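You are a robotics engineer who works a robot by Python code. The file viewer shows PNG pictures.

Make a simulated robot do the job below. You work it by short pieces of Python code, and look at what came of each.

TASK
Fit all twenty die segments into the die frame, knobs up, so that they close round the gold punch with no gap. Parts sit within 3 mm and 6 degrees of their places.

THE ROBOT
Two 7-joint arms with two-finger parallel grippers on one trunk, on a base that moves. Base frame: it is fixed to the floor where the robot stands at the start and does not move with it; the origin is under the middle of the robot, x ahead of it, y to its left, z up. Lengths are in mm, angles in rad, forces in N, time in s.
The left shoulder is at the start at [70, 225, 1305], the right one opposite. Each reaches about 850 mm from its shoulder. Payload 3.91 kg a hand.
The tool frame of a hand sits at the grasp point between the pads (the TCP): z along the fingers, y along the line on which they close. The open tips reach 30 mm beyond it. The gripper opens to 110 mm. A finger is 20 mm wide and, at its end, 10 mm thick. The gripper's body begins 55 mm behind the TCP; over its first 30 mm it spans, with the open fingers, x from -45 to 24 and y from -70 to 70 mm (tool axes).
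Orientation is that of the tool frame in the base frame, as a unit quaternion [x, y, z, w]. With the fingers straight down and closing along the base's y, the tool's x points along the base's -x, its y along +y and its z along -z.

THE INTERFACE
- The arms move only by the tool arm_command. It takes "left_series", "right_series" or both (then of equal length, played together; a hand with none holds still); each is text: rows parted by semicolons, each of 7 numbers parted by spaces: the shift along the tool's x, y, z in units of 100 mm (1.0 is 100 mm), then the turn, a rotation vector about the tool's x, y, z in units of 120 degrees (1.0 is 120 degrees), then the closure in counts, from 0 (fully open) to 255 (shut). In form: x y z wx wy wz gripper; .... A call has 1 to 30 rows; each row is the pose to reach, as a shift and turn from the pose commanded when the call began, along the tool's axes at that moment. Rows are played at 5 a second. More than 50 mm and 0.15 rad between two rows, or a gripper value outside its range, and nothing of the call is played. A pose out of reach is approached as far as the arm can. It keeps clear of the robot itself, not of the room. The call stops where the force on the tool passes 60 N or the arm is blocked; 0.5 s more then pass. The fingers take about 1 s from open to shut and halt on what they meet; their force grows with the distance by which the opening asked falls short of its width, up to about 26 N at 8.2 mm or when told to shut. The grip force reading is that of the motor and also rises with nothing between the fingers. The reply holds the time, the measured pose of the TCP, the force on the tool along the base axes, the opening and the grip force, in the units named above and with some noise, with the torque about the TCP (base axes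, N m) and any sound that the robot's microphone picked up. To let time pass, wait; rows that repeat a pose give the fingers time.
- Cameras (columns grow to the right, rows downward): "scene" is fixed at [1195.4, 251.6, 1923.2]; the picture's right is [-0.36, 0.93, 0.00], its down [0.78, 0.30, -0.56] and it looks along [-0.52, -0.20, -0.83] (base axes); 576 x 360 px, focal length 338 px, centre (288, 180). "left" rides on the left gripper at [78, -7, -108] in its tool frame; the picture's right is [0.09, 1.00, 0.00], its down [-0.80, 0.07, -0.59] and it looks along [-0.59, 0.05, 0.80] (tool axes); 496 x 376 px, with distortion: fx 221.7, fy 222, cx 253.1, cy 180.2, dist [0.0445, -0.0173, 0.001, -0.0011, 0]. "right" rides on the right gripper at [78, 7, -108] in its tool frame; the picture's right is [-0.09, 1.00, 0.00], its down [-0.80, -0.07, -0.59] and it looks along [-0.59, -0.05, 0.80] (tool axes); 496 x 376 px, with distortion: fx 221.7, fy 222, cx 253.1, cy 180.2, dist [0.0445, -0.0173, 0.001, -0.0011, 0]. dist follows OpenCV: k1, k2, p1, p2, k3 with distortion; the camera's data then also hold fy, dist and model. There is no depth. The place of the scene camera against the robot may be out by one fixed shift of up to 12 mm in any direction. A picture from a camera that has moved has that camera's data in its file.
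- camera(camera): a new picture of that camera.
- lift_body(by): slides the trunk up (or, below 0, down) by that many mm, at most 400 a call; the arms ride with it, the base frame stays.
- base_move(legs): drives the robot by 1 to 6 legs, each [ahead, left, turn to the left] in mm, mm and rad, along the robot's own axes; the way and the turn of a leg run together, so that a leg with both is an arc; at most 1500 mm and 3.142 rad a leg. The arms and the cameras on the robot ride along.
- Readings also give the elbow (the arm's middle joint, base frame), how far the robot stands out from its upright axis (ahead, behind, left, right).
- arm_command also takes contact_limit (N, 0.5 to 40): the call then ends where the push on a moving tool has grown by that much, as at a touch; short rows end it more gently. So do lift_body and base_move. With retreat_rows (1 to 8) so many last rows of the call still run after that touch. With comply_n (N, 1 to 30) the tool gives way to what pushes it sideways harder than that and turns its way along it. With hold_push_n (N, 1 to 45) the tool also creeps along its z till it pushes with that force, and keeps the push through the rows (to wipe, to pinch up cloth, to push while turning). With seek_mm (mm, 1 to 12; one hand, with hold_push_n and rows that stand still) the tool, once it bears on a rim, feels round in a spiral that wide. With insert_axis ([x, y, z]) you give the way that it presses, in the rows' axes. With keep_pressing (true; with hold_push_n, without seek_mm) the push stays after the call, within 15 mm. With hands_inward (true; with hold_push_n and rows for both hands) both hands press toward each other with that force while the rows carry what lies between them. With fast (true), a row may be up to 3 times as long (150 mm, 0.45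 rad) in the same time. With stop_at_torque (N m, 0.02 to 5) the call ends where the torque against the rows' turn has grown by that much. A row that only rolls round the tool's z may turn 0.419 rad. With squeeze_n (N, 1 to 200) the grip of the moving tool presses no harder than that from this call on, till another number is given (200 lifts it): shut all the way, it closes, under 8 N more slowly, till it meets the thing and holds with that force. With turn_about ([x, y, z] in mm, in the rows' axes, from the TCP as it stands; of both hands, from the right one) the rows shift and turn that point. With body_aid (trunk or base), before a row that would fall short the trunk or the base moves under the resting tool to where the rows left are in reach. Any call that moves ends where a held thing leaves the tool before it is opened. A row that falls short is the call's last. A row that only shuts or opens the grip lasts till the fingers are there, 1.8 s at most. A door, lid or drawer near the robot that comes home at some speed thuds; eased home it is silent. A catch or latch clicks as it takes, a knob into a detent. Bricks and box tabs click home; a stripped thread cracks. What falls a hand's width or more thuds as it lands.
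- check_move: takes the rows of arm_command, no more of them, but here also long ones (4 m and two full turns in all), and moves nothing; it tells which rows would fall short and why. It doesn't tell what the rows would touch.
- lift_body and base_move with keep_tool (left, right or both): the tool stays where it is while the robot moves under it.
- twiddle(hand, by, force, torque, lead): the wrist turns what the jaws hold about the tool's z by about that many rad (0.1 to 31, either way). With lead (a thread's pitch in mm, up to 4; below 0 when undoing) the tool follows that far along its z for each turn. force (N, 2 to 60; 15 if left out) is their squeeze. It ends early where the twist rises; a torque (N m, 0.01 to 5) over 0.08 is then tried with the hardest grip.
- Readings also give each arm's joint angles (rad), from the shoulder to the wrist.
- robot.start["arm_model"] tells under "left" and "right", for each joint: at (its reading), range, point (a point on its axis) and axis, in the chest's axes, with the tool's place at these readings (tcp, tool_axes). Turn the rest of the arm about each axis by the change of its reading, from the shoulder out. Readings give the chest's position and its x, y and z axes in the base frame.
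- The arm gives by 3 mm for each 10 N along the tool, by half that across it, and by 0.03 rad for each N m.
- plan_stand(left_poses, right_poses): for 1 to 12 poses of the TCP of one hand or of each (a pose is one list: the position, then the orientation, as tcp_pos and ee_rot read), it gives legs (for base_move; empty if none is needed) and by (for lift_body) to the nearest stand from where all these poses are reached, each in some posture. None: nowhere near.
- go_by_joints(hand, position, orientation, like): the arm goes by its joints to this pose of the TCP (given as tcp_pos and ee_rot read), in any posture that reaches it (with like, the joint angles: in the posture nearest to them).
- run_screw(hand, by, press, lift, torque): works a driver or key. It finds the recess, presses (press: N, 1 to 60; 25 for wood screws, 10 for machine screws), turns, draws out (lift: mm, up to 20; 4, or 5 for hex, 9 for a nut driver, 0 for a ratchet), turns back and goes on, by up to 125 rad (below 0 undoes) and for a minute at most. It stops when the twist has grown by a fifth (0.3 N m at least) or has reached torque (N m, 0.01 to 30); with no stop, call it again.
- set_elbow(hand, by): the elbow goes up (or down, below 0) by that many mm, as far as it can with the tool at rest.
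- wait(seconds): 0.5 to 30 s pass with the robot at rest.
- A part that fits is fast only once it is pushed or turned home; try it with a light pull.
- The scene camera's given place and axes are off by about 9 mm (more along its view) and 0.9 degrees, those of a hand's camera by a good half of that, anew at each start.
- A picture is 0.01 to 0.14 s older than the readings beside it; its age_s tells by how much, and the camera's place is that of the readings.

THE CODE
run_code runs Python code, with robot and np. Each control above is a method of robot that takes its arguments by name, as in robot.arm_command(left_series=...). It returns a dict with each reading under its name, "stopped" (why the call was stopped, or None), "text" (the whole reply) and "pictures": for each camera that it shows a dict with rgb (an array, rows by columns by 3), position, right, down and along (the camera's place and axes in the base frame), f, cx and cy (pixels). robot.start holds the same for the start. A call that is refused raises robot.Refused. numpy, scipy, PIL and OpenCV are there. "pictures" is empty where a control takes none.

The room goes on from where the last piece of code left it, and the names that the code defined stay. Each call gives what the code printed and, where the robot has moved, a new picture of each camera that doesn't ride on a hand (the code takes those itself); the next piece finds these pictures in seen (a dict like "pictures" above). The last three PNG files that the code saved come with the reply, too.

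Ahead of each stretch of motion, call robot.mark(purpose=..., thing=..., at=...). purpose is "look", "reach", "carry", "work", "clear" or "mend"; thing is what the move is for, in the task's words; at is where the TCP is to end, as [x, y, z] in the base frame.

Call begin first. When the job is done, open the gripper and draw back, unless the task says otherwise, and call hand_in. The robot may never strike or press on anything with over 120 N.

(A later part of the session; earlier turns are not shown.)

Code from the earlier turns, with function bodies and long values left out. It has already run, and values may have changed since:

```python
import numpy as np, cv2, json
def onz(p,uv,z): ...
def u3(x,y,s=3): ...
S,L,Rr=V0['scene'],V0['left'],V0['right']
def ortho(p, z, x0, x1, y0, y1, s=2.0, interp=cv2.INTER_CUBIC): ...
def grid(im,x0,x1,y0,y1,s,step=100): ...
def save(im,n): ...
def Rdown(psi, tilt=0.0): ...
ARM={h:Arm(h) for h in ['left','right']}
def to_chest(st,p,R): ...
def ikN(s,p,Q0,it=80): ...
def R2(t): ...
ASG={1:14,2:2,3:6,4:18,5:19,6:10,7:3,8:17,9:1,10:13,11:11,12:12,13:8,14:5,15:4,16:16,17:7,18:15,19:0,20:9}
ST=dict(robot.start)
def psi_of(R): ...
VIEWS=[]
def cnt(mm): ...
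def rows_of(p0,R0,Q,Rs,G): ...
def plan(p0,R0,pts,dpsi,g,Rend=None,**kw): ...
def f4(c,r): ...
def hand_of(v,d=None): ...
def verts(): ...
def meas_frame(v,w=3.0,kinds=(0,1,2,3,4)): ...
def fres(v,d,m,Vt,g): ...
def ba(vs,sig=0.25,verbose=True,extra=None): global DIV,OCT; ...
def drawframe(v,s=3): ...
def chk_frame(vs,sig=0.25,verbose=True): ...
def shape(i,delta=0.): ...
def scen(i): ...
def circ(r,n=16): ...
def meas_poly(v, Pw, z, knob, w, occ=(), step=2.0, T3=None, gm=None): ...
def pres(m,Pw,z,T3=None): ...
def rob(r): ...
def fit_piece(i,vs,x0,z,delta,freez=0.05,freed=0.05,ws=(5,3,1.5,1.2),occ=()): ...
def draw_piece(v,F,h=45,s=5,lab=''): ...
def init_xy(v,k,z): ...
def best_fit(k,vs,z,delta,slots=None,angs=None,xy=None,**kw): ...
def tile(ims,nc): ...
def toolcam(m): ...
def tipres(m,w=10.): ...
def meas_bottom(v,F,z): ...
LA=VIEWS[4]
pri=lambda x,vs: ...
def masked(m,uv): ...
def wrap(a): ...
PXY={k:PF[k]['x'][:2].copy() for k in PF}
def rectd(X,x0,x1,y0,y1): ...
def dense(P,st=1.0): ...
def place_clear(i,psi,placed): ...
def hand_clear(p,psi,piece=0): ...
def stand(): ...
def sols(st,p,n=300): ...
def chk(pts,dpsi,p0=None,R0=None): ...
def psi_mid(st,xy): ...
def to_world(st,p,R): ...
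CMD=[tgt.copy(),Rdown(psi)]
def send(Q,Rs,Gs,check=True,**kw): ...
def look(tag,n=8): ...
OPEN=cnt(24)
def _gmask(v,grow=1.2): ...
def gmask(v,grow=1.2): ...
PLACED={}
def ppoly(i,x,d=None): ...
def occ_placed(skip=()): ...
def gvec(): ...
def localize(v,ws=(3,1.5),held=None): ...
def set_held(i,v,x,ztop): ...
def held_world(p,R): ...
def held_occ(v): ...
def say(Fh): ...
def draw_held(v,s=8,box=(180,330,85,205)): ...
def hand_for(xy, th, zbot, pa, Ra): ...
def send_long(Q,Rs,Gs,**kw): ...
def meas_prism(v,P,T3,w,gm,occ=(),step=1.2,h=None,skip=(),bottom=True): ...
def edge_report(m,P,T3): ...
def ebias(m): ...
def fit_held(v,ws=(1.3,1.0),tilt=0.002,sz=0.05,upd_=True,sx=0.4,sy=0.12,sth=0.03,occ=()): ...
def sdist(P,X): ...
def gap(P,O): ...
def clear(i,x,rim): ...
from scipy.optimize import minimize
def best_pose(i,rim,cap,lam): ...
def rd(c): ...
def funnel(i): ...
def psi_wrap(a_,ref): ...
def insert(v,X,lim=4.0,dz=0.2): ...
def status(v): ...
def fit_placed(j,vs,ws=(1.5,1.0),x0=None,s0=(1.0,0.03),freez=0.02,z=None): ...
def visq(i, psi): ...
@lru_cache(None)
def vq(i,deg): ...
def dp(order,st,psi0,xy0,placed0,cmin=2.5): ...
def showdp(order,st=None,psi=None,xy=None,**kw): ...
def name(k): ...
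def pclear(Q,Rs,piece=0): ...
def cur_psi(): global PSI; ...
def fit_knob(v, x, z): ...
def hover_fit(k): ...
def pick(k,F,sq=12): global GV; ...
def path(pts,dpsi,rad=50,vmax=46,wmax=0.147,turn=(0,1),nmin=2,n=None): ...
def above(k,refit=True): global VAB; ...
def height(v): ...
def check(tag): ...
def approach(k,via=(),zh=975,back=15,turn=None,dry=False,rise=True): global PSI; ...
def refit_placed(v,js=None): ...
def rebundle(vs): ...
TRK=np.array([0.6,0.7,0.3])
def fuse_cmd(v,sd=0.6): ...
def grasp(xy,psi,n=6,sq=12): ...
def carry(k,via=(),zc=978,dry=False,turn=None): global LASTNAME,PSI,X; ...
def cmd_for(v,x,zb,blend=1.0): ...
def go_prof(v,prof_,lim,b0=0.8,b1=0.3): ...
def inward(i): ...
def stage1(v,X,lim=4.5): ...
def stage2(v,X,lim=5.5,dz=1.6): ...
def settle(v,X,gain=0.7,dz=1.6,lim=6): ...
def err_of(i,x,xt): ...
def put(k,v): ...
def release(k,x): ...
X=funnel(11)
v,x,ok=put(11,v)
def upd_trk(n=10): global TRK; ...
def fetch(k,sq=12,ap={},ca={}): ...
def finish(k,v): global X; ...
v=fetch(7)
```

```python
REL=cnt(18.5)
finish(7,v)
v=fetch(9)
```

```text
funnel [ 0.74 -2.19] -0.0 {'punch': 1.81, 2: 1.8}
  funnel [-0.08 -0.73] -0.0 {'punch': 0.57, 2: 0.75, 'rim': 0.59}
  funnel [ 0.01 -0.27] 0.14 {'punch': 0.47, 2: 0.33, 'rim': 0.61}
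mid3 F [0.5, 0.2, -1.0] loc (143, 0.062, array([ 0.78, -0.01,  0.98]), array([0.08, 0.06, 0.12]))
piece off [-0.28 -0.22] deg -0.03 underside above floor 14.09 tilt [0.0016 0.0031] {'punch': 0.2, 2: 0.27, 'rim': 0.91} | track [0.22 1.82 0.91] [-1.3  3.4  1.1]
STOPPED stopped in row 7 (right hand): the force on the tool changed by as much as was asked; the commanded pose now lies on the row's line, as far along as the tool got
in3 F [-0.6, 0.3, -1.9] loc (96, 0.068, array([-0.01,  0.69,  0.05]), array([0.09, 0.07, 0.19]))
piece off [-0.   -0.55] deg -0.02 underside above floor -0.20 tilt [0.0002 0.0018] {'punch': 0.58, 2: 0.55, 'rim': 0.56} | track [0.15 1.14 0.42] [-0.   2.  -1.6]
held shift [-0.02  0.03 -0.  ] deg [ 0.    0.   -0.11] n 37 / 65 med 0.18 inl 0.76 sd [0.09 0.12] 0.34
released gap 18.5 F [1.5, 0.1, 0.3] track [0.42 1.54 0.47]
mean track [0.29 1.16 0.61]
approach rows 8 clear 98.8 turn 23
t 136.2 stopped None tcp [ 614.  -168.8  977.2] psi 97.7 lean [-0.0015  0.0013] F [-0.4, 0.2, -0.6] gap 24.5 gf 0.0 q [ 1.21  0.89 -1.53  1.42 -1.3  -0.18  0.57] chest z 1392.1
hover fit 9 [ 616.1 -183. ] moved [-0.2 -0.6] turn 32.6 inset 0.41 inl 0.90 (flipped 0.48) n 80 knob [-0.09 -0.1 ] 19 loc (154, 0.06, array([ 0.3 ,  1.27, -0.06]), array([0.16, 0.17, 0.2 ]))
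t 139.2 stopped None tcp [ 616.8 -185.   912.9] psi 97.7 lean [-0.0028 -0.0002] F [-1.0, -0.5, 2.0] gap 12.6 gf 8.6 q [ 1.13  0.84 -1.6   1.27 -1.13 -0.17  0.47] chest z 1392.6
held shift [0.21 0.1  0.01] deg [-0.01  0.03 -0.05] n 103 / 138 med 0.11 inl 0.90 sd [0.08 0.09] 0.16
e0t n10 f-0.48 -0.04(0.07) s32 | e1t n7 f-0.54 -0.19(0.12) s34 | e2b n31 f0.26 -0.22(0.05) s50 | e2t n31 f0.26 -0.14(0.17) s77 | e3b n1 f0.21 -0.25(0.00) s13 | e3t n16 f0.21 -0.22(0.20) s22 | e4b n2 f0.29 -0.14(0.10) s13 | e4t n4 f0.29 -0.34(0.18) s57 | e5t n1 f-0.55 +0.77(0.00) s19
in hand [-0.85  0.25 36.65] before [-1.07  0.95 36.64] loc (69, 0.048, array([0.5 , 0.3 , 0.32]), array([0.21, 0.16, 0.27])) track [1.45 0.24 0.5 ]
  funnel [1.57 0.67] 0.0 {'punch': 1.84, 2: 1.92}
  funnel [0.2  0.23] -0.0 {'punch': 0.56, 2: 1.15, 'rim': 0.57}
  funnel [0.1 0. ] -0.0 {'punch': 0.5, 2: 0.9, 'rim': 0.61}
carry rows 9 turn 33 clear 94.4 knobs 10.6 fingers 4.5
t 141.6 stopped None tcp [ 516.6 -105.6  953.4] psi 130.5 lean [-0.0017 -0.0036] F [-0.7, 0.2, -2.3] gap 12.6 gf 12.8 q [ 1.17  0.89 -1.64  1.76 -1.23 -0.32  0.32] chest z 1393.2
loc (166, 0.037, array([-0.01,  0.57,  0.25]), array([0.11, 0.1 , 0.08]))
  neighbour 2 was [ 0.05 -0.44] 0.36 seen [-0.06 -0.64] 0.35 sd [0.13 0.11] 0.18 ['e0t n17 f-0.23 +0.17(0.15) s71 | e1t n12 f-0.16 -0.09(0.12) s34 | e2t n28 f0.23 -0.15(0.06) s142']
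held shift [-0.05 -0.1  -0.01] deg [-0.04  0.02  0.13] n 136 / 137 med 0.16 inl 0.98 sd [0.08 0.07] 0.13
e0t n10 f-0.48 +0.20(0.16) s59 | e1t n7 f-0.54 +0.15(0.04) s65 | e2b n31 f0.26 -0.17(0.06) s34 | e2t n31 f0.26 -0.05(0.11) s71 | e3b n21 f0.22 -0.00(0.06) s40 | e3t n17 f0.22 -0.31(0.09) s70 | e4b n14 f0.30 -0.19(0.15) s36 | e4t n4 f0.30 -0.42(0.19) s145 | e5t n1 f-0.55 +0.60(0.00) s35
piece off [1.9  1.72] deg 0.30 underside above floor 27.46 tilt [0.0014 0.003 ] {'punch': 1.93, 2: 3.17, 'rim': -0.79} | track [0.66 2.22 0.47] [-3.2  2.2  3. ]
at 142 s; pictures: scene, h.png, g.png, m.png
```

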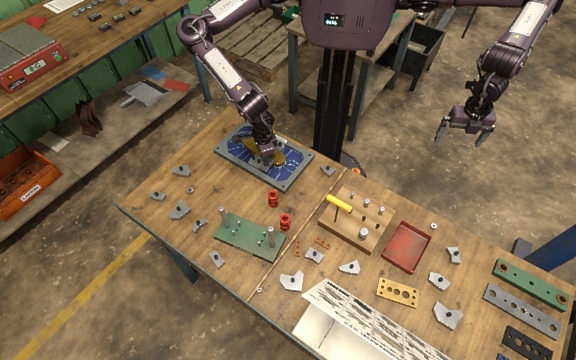

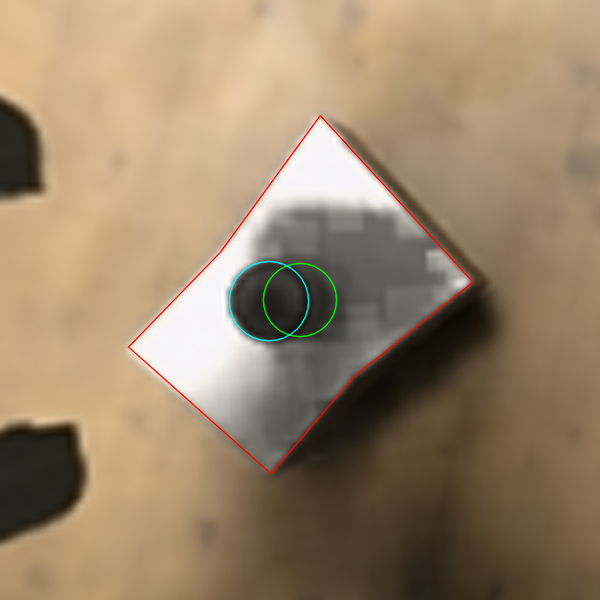

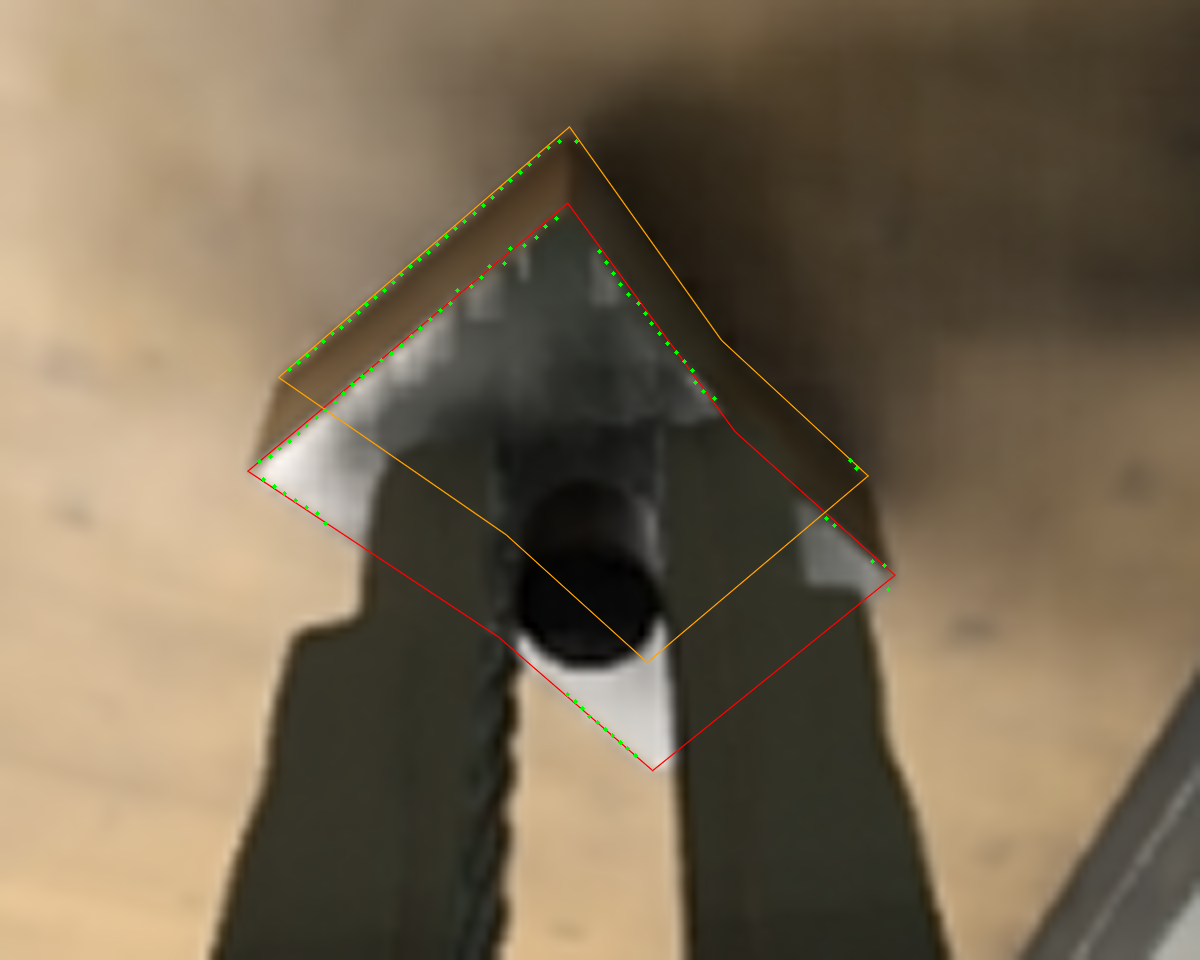

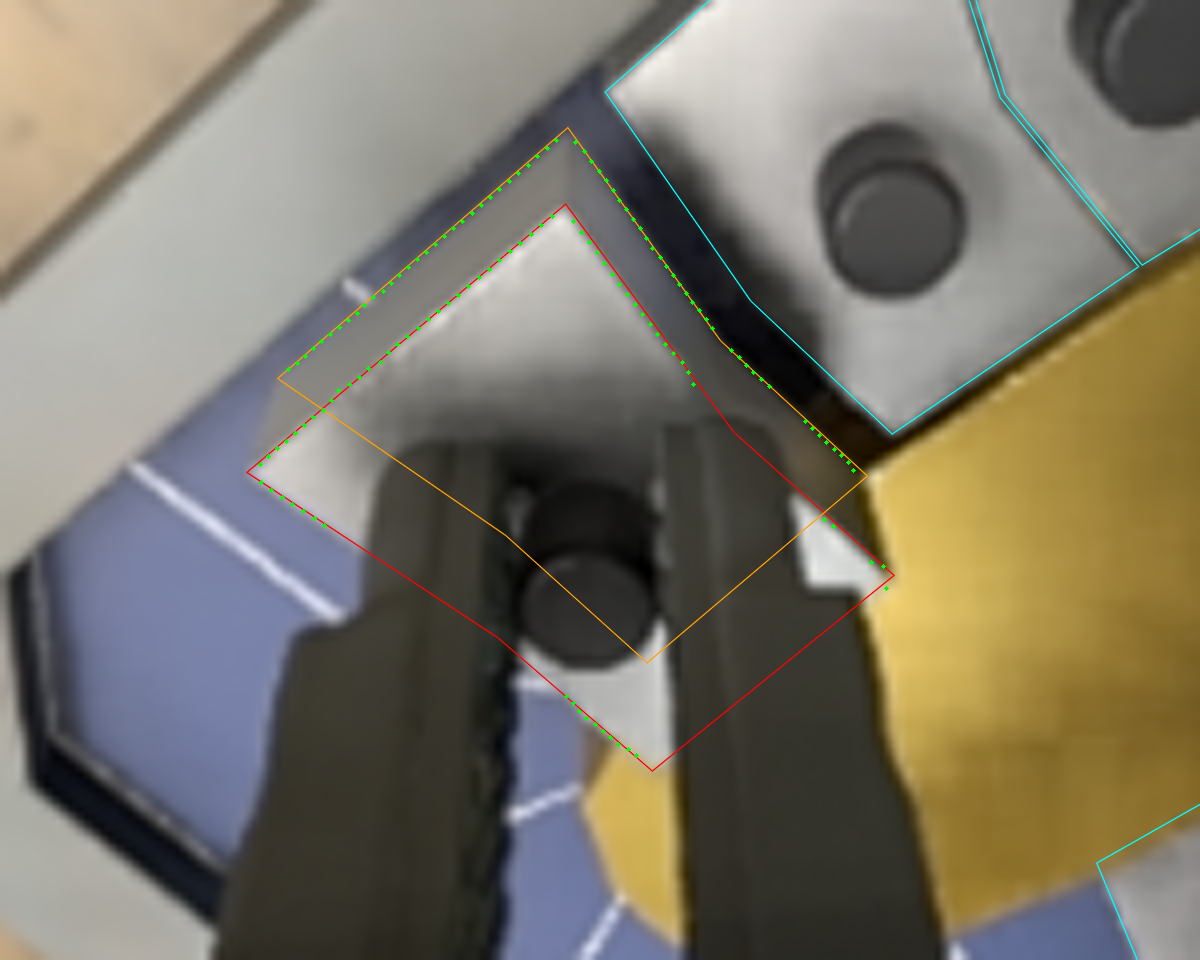

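```python
finish(9,v)
v=fetch(13)
```

```text
funnel [1.55 0.49] 0.0 {'punch': 1.86, 2: 1.94}
  funnel [0.19 0.2 ] -0.0 {'punch': 0.56, 2: 1.34, 'rim': 0.57}
  funnel [ 0.09 -0.01] 0.0 {'punch': 0.49, 2: 1.11, 'rim': 0.61}
mid1 F [1.1, -0.9, -2.3] loc (143, 0.044, array([ 0.05,  0.79, -0.63]), array([0.1 , 0.09, 0.07]))
piece off [0.14 0.58] deg -0.14 underside above floor 13.46 tilt [0.0002 0.0053] {'punch': 0.41, 2: 1.62, 'rim': 0.66} | track [0.26 1.84 0.54] [-5.6  1.   0.6]
STOPPED stopped in row 7 (right hand): the force on the tool changed by as much as was asked; the commanded pose now lies on the row's line, as far along as the tool got
in1 F [0.8, -1.4, -1.0] loc (134, 0.044, array([ 0.01,  0.22, -0.42]), array([0.08, 0.08, 0.07]))
piece off [ 0.11 -0.22] deg -0.19 underside above floor -0.73 tilt [0.0019 0.004 ] {'punch': 0.49, 2: 0.84, 'rim': 0.47} | track [0.36 1.23 0.12] [-4.2  2.7 -2.7]
held shift [ 0.16  0.09 -0.01] deg [ 0.06 -0.    0.03] n 78 / 138 med 0.30 inl 0.58 sd [0.09 0.07] 0.14
released gap 18.8 F [-0.3, 0.8, 0.3] track [-0.15  0.99  0.08]
  placed 1 was [ 0.11 -0.22] -0.19 seen [ 0.31 -0.24] -0.11 sd [0.12 0.12] 0.16 n 47
mean track [0.34 1.39 0.65]
approach rows 11 clear 93.9 turn 21
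t 150.1 stopped None tcp [426.2 124.  975.7] psi 150.7 lean [-0.0024 -0.0014] F [-0.6, 0.2, -0.1] gap 24.4 gf 0.0 q [ 1.36  0.17 -1.84  1.65 -1.28 -0.22  0.61] chest z 1391.1
hover fit 13 [440.2 113.2] moved [ 0.  -1.7] turn -170.8 inset 0.34 inl 1.00 (flipped 0.19) n 70 knob [ 0.24 -0.04] 19 loc (53, 0.043, array([ 0.26,  0.55, -0.1 ]), array([0.28, 0.22, 0.42]))
t 153.8 stopped None tcp [440.3 112.6 913.4] psi 151.0 lean [-0.0014  0.0024] F [-0.7, -0.1, 0.6] gap 12.6 gf 13.2 q [ 1.28  0.17 -1.94  1.51 -1.13 -0.26  0.47] chest z 1393.3
held shift [ 0.42  0.14 -0.  ] deg [0.02 0.03 0.18] n 108 / 108 med 0.16 inl 0.95 sd [0.08 0.08] 0.17
e0t n7 f-0.58 +0.01(0.07) s93 | e2t n6 f-0.25 +0.10(0.03) s91 | e3b n21 f0.43 -0.31(0.09) s37 | e3t n21 f0.43 +0.04(0.08) s84 | e4b n22 f0.43 -0.32(0.09) s36 | e4t n22 f0.43 -0.22(0.11) s54 | e5t n9 f0.02 +0.02(0.05) s92
in hand [ 0.04  0.29 36.26] before [-0.38 -0.29 36.26] loc (47, 0.038, array([ 0.13,  0.13, -0.25]), array([0.16, 0.13, 0.29])) track [0.52 0.9  0.12]
  funnel [-0.03 -1.45] -0.01 {'punch': 1.85}
  funnel [ 0.53 -0.21] 0.0 {'punch': 0.6, 'rim': 0.63}
  funnel [ 0.02 -0.1 ] -0.0 {'punch': 0.5, 'rim': 0.61}
carry rows 27 turn -171 clear 105.2 knobs 16.7 fingers 8.7
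t 160.0 stopped None tcp [ 416.  -273.5  952.7] psi -19.9 lean [ 0.002  -0.0003] F [-0.1, 1.1, -1.7] gap 12.5 gf 12.7 q [ 1.19  1.52 -1.87  2.09 -0.96 -0.33  2.58] chest z 1391.4
loc (131, 0.056, array([-0.2 ,  0.82,  0.25]), array([0.11, 0.11, 0.19]))
held shift [ 0.03  0.04 -0.  ] deg [-0.02 -0.03  0.06] n 100 / 108 med 0.19 inl 0.91 sd [0.07 0.07] 0.19
e0t n7 f-0.58 +0.04(0.04) s133 | e2t n5 f-0.25 +0.23(0.04) s27 | e3b n21 f0.43 -0.27(0.09) s32 | e3t n20 f0.43 -0.26(0.15) s31 | e4b n16 f0.43 -0.37(0.08) s23 | e4t n22 f0.43 +0.02(0.17) s79 | e5t n9 f0.02 +0.06(0.08) s120
piece off [-0.58 -2.66] deg 0.09 underside above floor 27.06 tilt [-0.0035 -0.0002] {'punch': 3.05, 'rim': -2.04} | track [-0.29  0.15  0.12] [-0.6 -2.6  0.7]
at 160 s; pictures: scene, h.png, g.png, m.png
```

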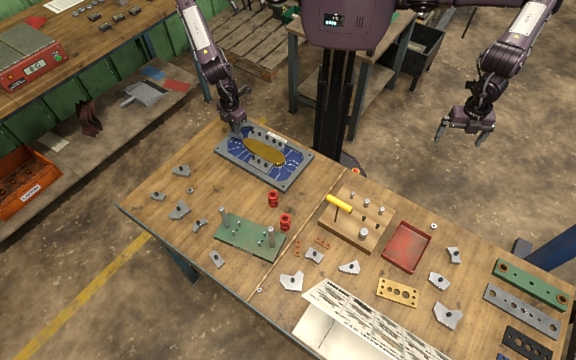

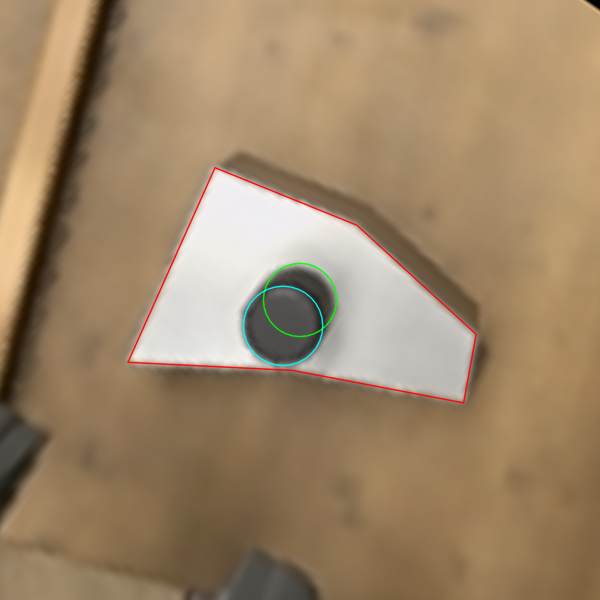

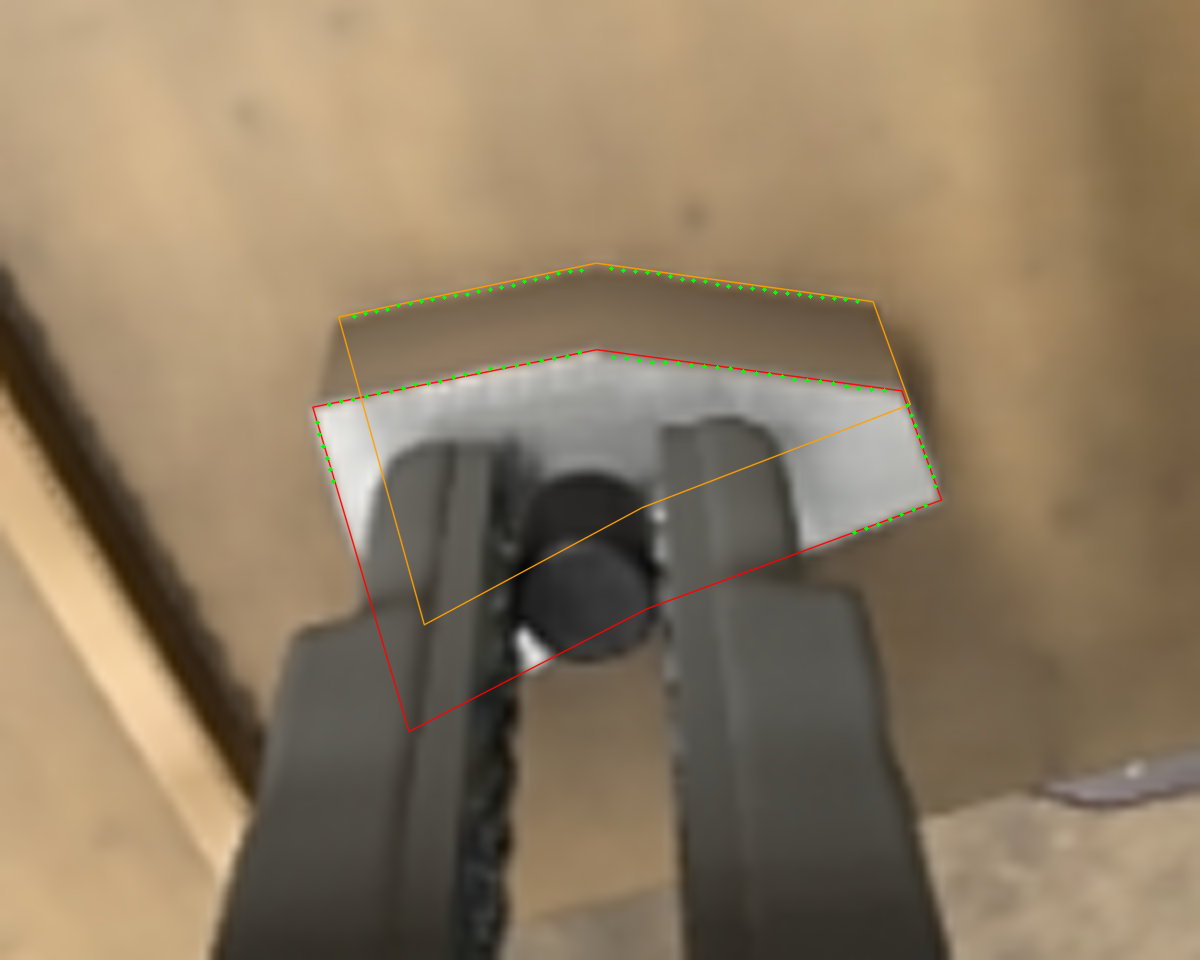

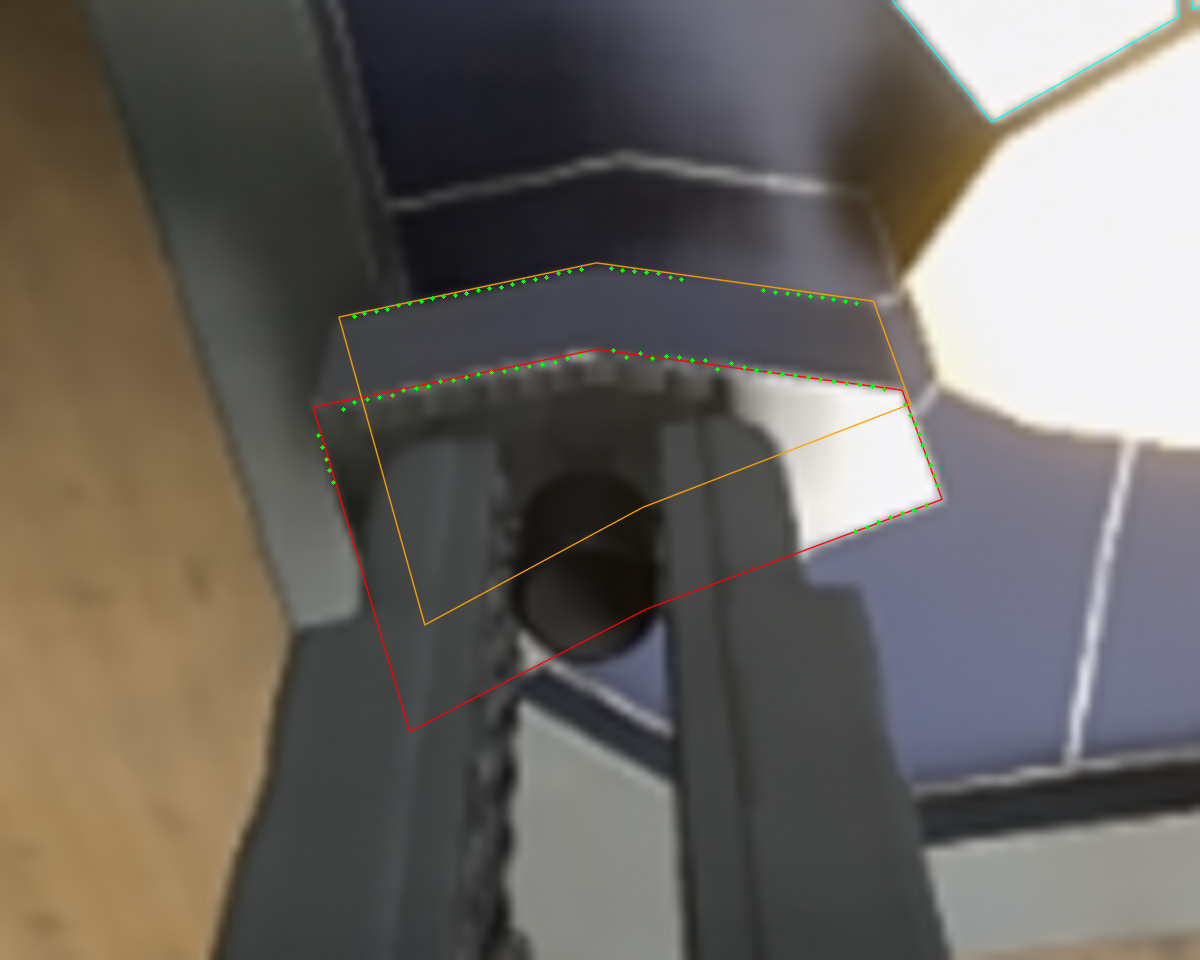

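```python
BIAS={8:np.array([0.3,0,0])}
def best_pose(i,rim,cap,lam):
    x0=np.r_[scen(i),0.]+BIAS.get(i,0); sc=np.array([1,1,1/30])
    def f(u):
        c=np.array(list(clear(i,x0+u*sc,rim).values())); return 0.15*np.log(np.exp(-c/0.15).sum()+np.exp(-cap/0.15))+lam*(u*u*[1,1,2]).sum()
    s=minimize(f,np.zeros(3),method='Nelder-Mead',options=dict(initial_simplex=np.vstack([np.zeros(3),np.eye(3)*0.5]),xatol=0.01,fatol=1e-3)); return x0+s.x*sc
TRK=np.array([0.2,0.8,0.3])
finish(13,v)
def margins(st,pts):
    pc=np.array([to_chest(st,p,np.eye(3))[0] for p in pts]); Q,m,P=ikN(ARM['right'],pc,np.tile([1.3,1.0,-1.9,1.6,-1.0,-0.2,0],(len(pts),1)))
    return m,Q
rem=[k for k in PXY if ASG[k] not in PLACED]; print(rem)
sts=[]
for t in np.arange(-300,560,30):
    for n in (100,125):
        xy=n*np.array([.972,-.233])+t*np.array([.233,.972])
        for th in np.arange(-0.1,1.11,0.1): sts.append((xy[0],xy[1],th,1392.))
pts=[(*PXY[k],912) for k in rem]+[(*scen(ASG[k]),925) for k in rem]+[(*scen(ASG[k]),980) for k in rem]
pc=np.array([to_chest(s_,p,np.eye(3))[0] for s_ in sts for p in pts])
Q,m,P=ikN(ARM['right'],pc,np.tile([1.3,1.0,-1.9,1.6,-1.0,-0.2,0],(len(pc),1)),it=60)
m=np.where(Q[:,3]<0.45,np.minimum(m,0.05),m); m=np.where(np.linalg.norm(pc[:,:2],axis=1)<280,0,m)
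M=m.reshape(len(sts),3,len(rem)).min(1); Dp=np.linalg.norm(pc[:,:2]-[65,-222],axis=1).reshape(len(sts),3,len(rem))
sets=[frozenset(np.array(rem)[r_>0.17].tolist()) for r_ in M]
for s_ in set(sets):
    if len(s_)>=2 and not any(s_<t for t in sets):
        ii=[q for q in range(len(sts)) if sets[q]==s_]; cols=[rem.index(k) for k in s_]
        ii.sort(key=lambda q:Dp[q,:,cols].max()); print(sorted(s_),len(ii),[(np.round(sts[q][:3],1).tolist(),round(M[q,cols].min(),2),round(Dp[q,:,cols].max()),round(Dp[q,:,cols].min())) for q in ii[:3]])
```

```text
funnel [ 0.27 -1.46] -0.02 {'punch': 1.85}
  funnel [ 0.77 -0.25] -0.0 {'punch': 0.64, 'rim': 0.66}
  funnel [ 0.32 -0.12] 0.0 {'punch': 0.51, 'rim': 0.67}
mid8 F [-0.2, -0.3, -2.4] loc (130, 0.064, array([0.28, 0.86, 0.66]), array([0.1 , 0.1 , 0.17]))
piece off [ 1.4  -0.68] deg 0.13 underside above floor 13.07 tilt [-0.0048 -0.0006] {'punch': 1.03, 'rim': 0.37} | track [ 0.69  0.22 -0.16] [-0.2 -3.9  3.1]
in8 F [1.4, 0.2, -0.1] loc (111, 0.055, array([-0.15,  0.78, -0.14]), array([0.13, 0.09, 0.15]))
piece off [ 0.77 -0.1 ] deg 0.11 underside above floor -0.47 tilt [-0.0034 -0.0016] {'punch': 0.46, 'rim': 0.77} | track [0.9  0.55 1.25] [ 0.8 -2.5  5.1]
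held shift [ 0.29  0.12 -0.  ] deg [ 0.02  0.01 -0.11] n 100 / 108 med 0.19 inl 0.83 sd [0.08 0.07] 0.21
released gap 18.3 F [-0.2, -0.1, 0.2] track [0.6  0.97 1.05]
  placed 8 was [ 0.77 -0.1 ] 0.11 seen [0.59 0.16] -0.05 sd [0.1  0.17] 0.24 n 49
mean track [0.42 1.17 0.61]
[3, 4, 5, 8, 14, 15, 16, 17, 18, 19, 20]
[15, 16, 17, 18, 19] 9 [([212.4, 350.0, 0.5], np.float64(0.17), 516, 215), ([226.4, 408.3, 0.4], np.float64(0.2), 517, 257), ([195.1, 384.9, 0.5], np.float64(0.19), 529, 253)]
[16, 19, 20] 1 [([240.3, 466.6, 0.4], np.float64(0.24), 540, 313)]
[3, 4, 5, 8] 65 [([76.2, -110.8, 0.8], np.float64(0.17), 522, 188), ([121.5, -29.1, 0.5], np.float64(0.18), 522, 190), ([72.6, -233.2, 0.9], np.float64(0.19), 523, 192)]
[3, 5, 15, 17] 2 [([132.2, 122.5, 0.7], np.float64(0.17), 553, 187), ([139.1, 151.7, 0.6], np.float64(0.19), 564, 196)]
[3, 14, 15] 4 [([149.5, 87.5, 0.9], np.float64(0.2), 549, 226), ([156.4, 116.7, 0.8], np.float64(0.19), 553, 234), ([142.5, 58.4, 0.8], np.float64(0.17), 558, 197)]
[3, 4, 5, 15] 1 [([118.2, 64.2, 0.6], np.float64(0.17), 571, 182)]
[8, 16, 18, 19] 1 [([198.4, 291.6, 0.8], np.float64(0.21), 578, 211)]
[14, 15, 17] 4 [([135.5, 29.2, 1.1], np.float64(0.19), 548, 216), ([135.5, 29.2, 1.0], np.float64(0.18), 550, 201), ([142.5, 58.4, 0.9], np.float64(0.19), 551, 207)]
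at 165 s; pictures: scene, m.png, s.png
```

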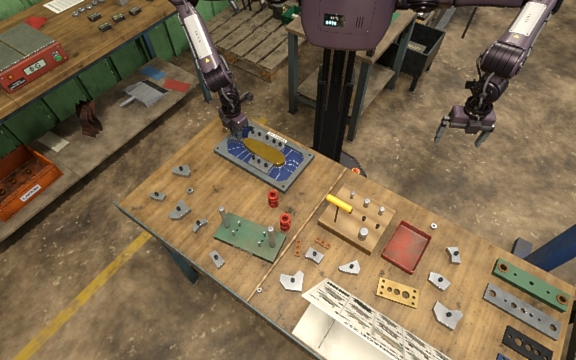

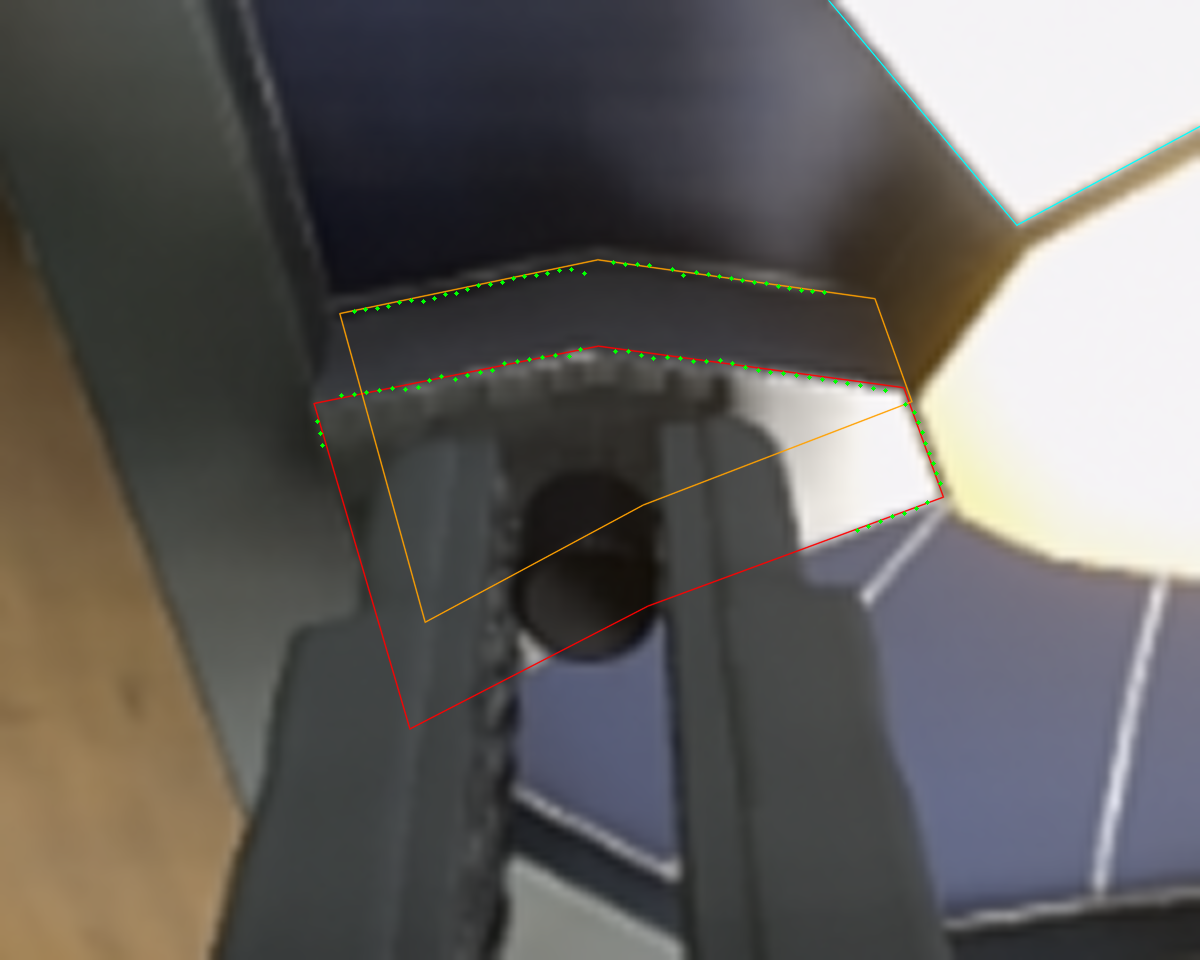

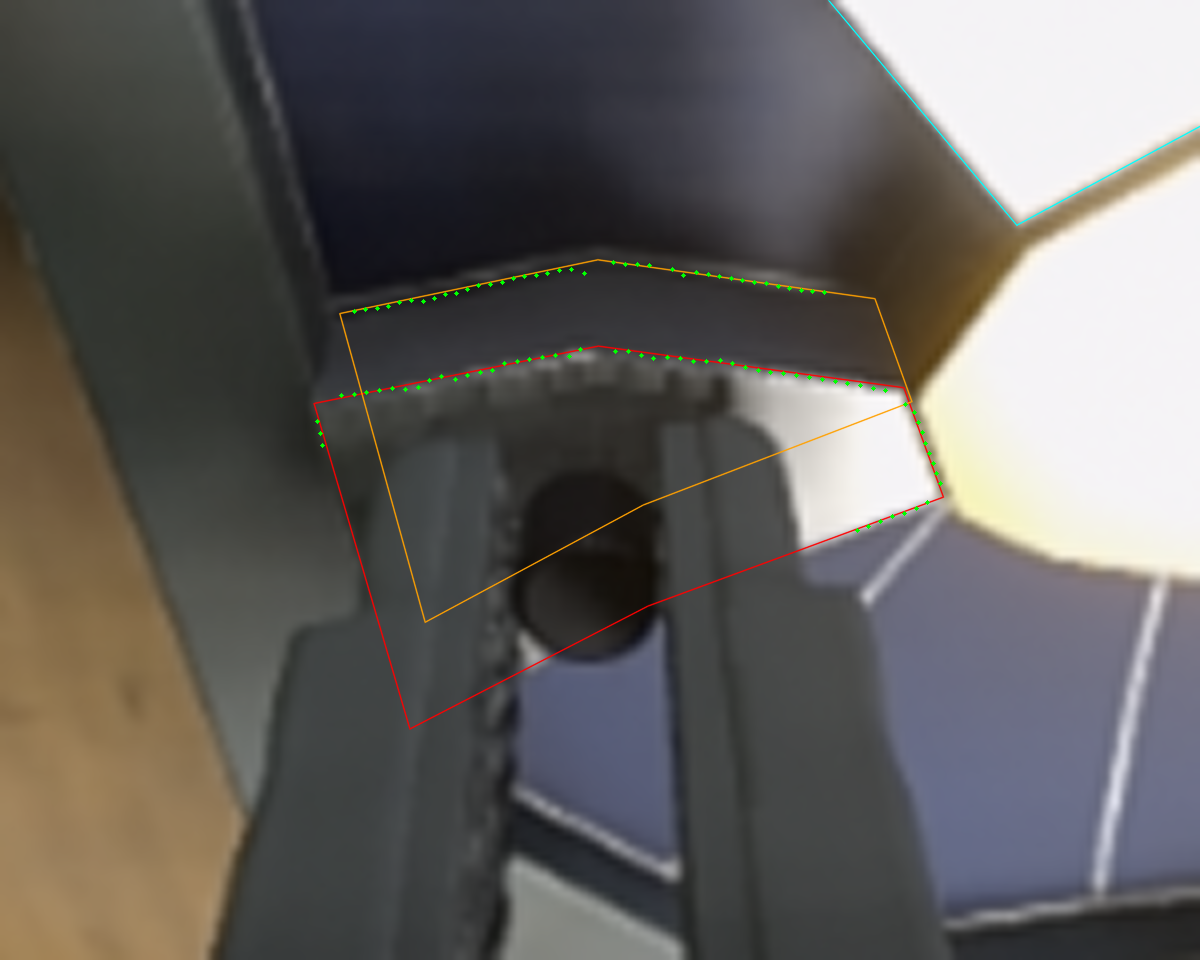

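```python
def search(ks,ts,ths,zs,n=122,top=6):
    sts=[(*(n*np.array([.972,-.233])+t*np.array([.233,.972])),th,z) for t in ts for th in ths for z in zs]
    pts=[(*PXY[k],912) for k in ks]+[(*scen(ASG[k]),925) for k in ks]+[(*scen(ASG[k]),980) for k in ks]
    pc=np.array([to_chest(s_,p,np.eye(3))[0] for s_ in sts for p in pts])
    Q,m,P=ikN(ARM['right'],pc,np.tile([1.3,1.0,-1.9,1.6,-1.0,-0.2,0],(len(pc),1)),it=70)
    m=np.minimum(m,Q[:,3]-0.25).reshape(len(sts),3,len(ks))
    for q in np.argsort(-m.min((1,2)))[:top]: print(np.round(sts[q],2).tolist(),np.round(m[q].min(0),2),'pick',np.round(m[q,0],2))
search([15,16,17,18,19,20],np.arange(420,560,15),np.arange(0.1,0.61,0.05),[1360,1392,1420])
print()
search([14,3,4,5,8],np.arange(-60,140,15),np.arange(0.5,1.21,0.05),[1392,1415,1435])
```

```text
[233.92, 452.71, 0.4, 1360.0] [0.29 0.26 0.23 0.27 0.28 0.24] pick [0.46 0.43 0.42 0.39 0.39 0.35]
[230.42, 438.13, 0.4, 1360.0] [0.32 0.26 0.22 0.27 0.28 0.22] pick [0.45 0.43 0.42 0.38 0.39 0.23]
[233.92, 452.71, 0.45, 1360.0] [0.25 0.28 0.24 0.18 0.25 0.19] pick [0.48 0.44 0.43 0.39 0.39 0.36]
[240.91, 481.87, 0.25, 1360.0] [0.43 0.24 0.23 0.24 0.38 0.18] pick [0.43 0.41 0.41 0.37 0.38 0.18]
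[237.41, 467.29, 0.35, 1360.0] [0.33 0.24 0.17 0.25 0.32 0.25] pick [0.45 0.42 0.42 0.38 0.39 0.34]
[230.42, 438.13, 0.45, 1360.0] [0.26 0.28 0.25 0.22 0.25 0.17] pick [0.47 0.44 0.43 0.39 0.39 0.35]

[118.58, -28.43, 1.0, 1415.0] [0.13 0.24 0.15 0.22 0.12] pick [0.13 0.37 0.52 0.5  0.57]
[132.56, 29.89, 0.95, 1435.0] [0.12 0.36 0.16 0.23 0.13] pick [0.12 0.42 0.19 0.53 0.56]
[122.08, -13.85, 0.95, 1415.0] [0.11 0.25 0.15 0.22 0.12] pick [0.11 0.39 0.47 0.52 0.59]
[108.1, -72.17, 1.05, 1392.0] [0.11 0.13 0.14 0.21 0.11] pick [0.13 0.13 0.43 0.48 0.59]
[111.59, -57.59, 1.0, 1392.0] [0.12 0.14 0.14 0.2  0.1 ] pick [0.13 0.22 0.45 0.51 0.6 ]
[108.1, -72.17, 1.15, 1415.0] [0.14 0.1  0.1  0.23 0.13] pick [0.14 0.1  0.1  0.48 0.52]
at 165 s; pictures: none, as the robot has not moved
```

```python
LP=VIEWS[6]
print(onz(LP,[u3(805,105,2),u3(845,55,2),u3(725,195,2),u3(925,0,2),u3(870,300,2),u3(910,350,2),u3(620,228,2)],30).round())
print(onz(LP,[u3(910,350,2)],600).round(),onz(S,[u3(1580,775),u3(1550,715)],30).round())
b=(-700,1200,200,1900)
save(np.hstack([grid(ortho(LP,30,*b,s=0.45),*b,0.45,200),grid(ortho(LA,856,*b,s=0.45),*b,0.45,200)]),'floor.png')
stD=(234,453,0.40,1360)
for order in ([19,18,16,20,17,15],[20,19,18,16,17,15],[18,19,20,16,17,15],[18,20,19,16,15,17],[19,20,18,16,15,17],[18,16,19,20,17,15]):
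    showdp(order,stD,psi=np.radians(-8),xy=(640,200))
```

```text
[[ 234. 1177.   30.]
 [ 129. 1197.   30.]
 [ 464. 1115.   30.]
 [   2. 1289.   30.]
 [ 614. 1707.   30.]
 [ 729. 1966.   30.]
 [ 621.  889.   30.]]
[[ 524. 1257.  600.]] [[  27. 1291.   30.]
 [ -86. 1235.   30.]]
cost 293
19 0 [ 25. -50.] [140.44, 7.44, 0.12, 0.12, 0.39, 0.42]
18 15 [102.  65.] [183.68, 5.6, 0.12, 0.17, 0.39, 0.31]
16 16 [ 49. 200.] [17.56, 15.84, 0.11, 0.11, 0.4, 0.38]
20 9 [226. 135.] [70.32, 8.11, 0.09, 0.09, 0.34, 0.24]
17 7 [171. -15.] [34.36, 13.18, 0.11, 0.14, 0.39, 0.24]
15 4 [ 31. 115.] [16.34, 5.06, 0.11, 0.12, 0.41, 0.32]
cost 294
20 9 [ 41. -50.] [67.3, 9.75, 0.1, 0.09, 0.34, 0.24]
19 0 [125.  50.] [140.46, 9.91, 0.11, 0.15, 0.39, 0.42]
18 15 [102.  65.] [183.68, 5.6, 0.12, 0.17, 0.39, 0.31]
16 16 [ 49. 200.] [17.56, 15.84, 0.11, 0.11, 0.4, 0.38]
17 7 [216.  30.] [34.71, 7.86, 0.11, 0.14, 0.39, 0.24]
15 4 [131. 215.] [28.45, 4.17, 0.11, 0.12, 0.41, 0.32]
cost 293
18 15 [82. 45.] [180.38, 3.53, 0.11, 0.14, 0.39, 0.31]
19 0 [195. 120.] [127.36, 7.67, 0.11, 0.13, 0.39, 0.42]
20 9 [121.  30.] [66.28, 5.84, 0.1, 0.09, 0.34, 0.24]
16 16 [ 49. 200.] [17.56, 15.84, 0.11, 0.11, 0.4, 0.38]
17 7 [216.  30.] [34.71, 7.86, 0.11, 0.14, 0.39, 0.24]
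15 4 [131. 215.] [28.45, 4.17, 0.11, 0.12, 0.41, 0.32]
cost 291
18 15 [82. 45.] [180.38, 3.53, 0.11, 0.14, 0.39, 0.31]
20 9 [ 41. -50.] [67.3, 9.75, 0.1, 0.09, 0.34, 0.24]
19 0 [ 25. -50.] [140.44, 7.44, 0.12, 0.12, 0.39, 0.42]
16 16 [ 44. 195.] [16.68, 15.1, 0.11, 0.11, 0.4, 0.38]
15 4 [136. 220.] [30.05, 3.98, 0.11, 0.13, 0.41, 0.32]
17 7 [216.  30.] [34.71, 7.86, 0.11, 0.14, 0.39, 0.24]
cost 291
19 0 [ 25. -50.] [140.44, 7.44, 0.12, 0.12, 0.39, 0.42]
20 9 [ 41. -50.] [67.3, 9.75, 0.1, 0.09, 0.34, 0.24]
18 15 [102.  65.] [183.68, 5.6, 0.12, 0.17, 0.39, 0.31]
16 16 [ 49. 200.] [17.56, 15.84, 0.11, 0.11, 0.4, 0.38]
15 4 [136. 220.] [30.05, 3.98, 0.11, 0.13, 0.41, 0.32]
17 7 [216.  30.] [34.71, 7.86, 0.11, 0.14, 0.39, 0.24]
cost 294
18 15 [82. 45.] [180.38, 3.53, 0.11, 0.14, 0.39, 0.31]
16 16 [ 49. 200.] [17.56, 15.84, 0.11, 0.11, 0.4, 0.38]
19 0 [195. 120.] [127.36, 7.67, 0.11, 0.13, 0.39, 0.42]
20 9 [121.  30.] [66.28, 5.84, 0.1, 0.09, 0.34, 0.24]
17 7 [ -4. 170.] [15.66, 13.47, 0.13, 0.13, 0.39, 0.24]
15 4 [141. 225.] [31.88, 3.96, 0.11, 0.13, 0.41, 0.32]
at 165 s; pictures: floor.png
```

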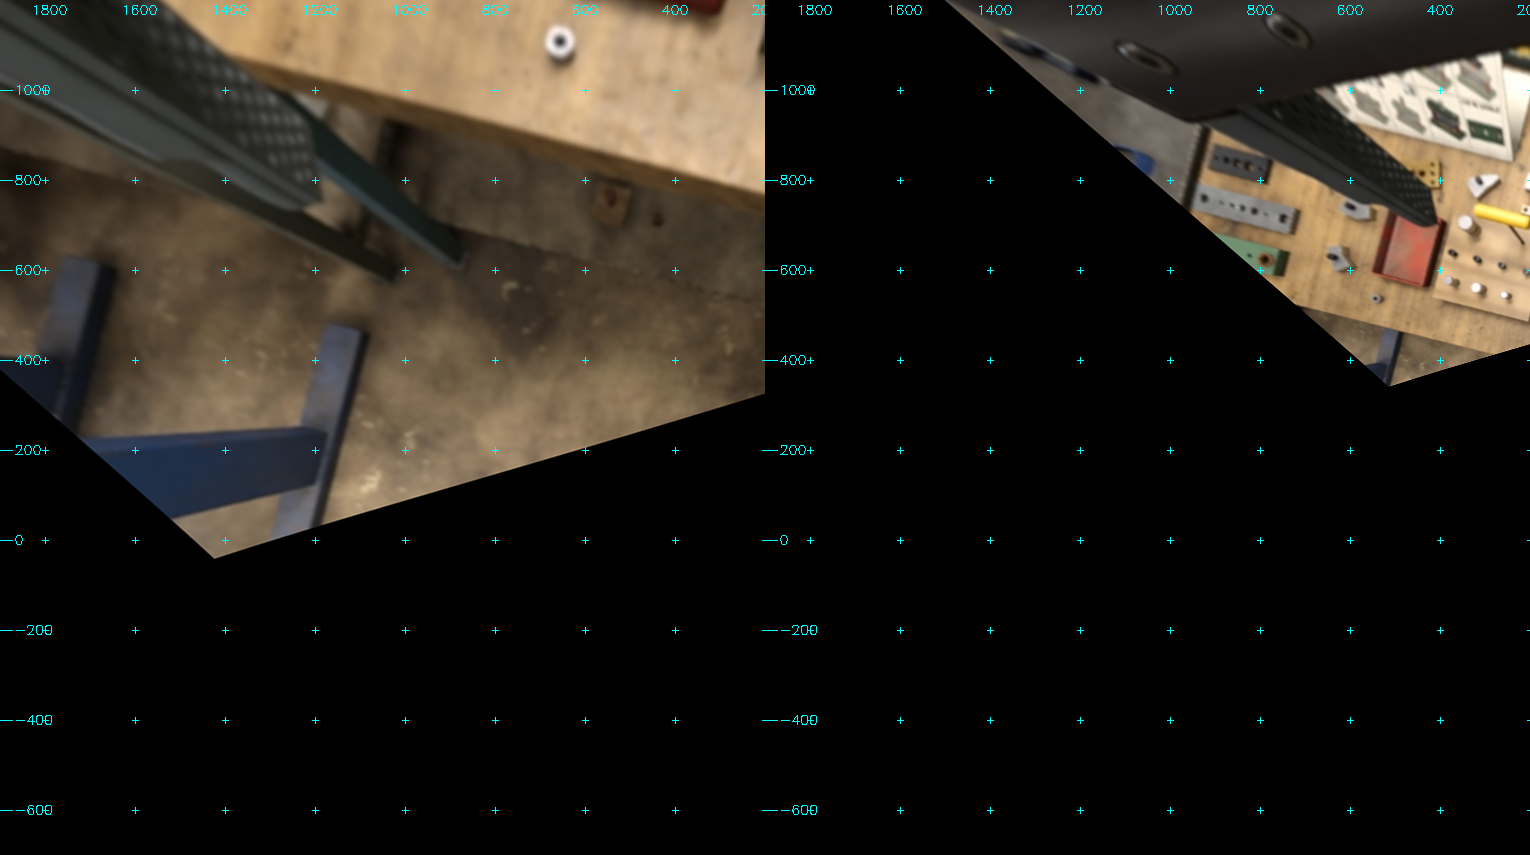

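```python
YAW=showdp([18,19,20,17,15,16],stD,psi=np.radians(60),xy=(600,600))
def leg_to(stn):
    x,y,h=ST['robot x, y, heading']; th=stn[2]-h; d=R2(h).T@(np.array(stn[:2])-[x,y])
    V=np.eye(2) if abs(th)<1e-4 else np.array([[np.sin(th),-(1-np.cos(th))],[1-np.cos(th),np.sin(th)]])/th
    return [*np.linalg.solve(V,d).round(1).tolist(),round(th,3)]
def ride(p,s0,s1): return np.r_[np.array(s1[:2])+R2(s1[2]-s0[2])@(p[:2]-np.array(s0[:2])),p[2]+s1[3]-s0[3]]
def rise_to(tgt,psi,via=()):
    d=psi-cur_psi(); pts=[CMD[0]+[0,0,60]]+[np.array(p,float) for p in via]+[tgt]
    for n_ in range(5,60):
        Q,Rs,Gs=plan(CMD[0],CMD[1],pts,d,OPEN,rad=[36]+[70]*len(via),turn=(2.0/n_,1.0),n=n_)
        st_=np.abs(wrap(np.diff([psi_of(CMD[1])]+[psi_of(R) for R in Rs]))); dq=np.linalg.norm(np.diff(np.vstack([CMD[0],Q]),axis=0),axis=1)
        if st_.max()<=0.147 and dq.max()<=44 and dq[:2].sum()<=34: break
    low=Q[:,2]<CMD[0][2]+19; Gs=np.where(np.r_[True,low[:-1]],REL,OPEN); print('rows',len(Q),'clear',round(pclear(Q,Rs),1))
    return Q,Rs,Gs
s0=stand(); p1=YAW[18][0]; hov=np.r_[PXY[18]-15*Rdown(p1)[:2,0],985]; pre=ride(hov,stD,s0); print(pre,leg_to(stD))
Q,Rs,Gs=rise_to(pre,p1-(stD[2]-s0[2]))
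print([round(hand_clear(ride(pre,s0,np.array(s0)+(np.array(stD)-s0)*np.array([t,t,t,0])),p1)) for t in np.linspace(0,1,11)])
print(robot.check_move(right_series=rows_of(CMD[0],CMD[1],Q,Rs,Gs))['text'])
```

```text
cost 286
18 15 [77. 40.] [182.22, 3.41, 0.11, 0.14, 0.39, 0.31]
19 0 [195. 120.] [127.36, 7.67, 0.11, 0.13, 0.39, 0.42]
20 9 [226. 135.] [70.32, 8.11, 0.09, 0.09, 0.34, 0.24]
17 7 [171. -15.] [34.36, 13.18, 0.11, 0.14, 0.39, 0.24]
15 4 [ 31. 115.] [16.34, 5.06, 0.11, 0.12, 0.41, 0.32]
16 16 [ 49. 200.] [17.56, 15.84, 0.11, 0.11, 0.4, 0.38]
[ 472.22496932  122.16968705 1016.4       ] [293.3, 351.7, 0.195]
rows 15 clear 83.4
[85, 78, 75, 72, 69, 79, 112, 131, 164, 204, 242]
every row is in reach
at 165 s; pictures: scene
```

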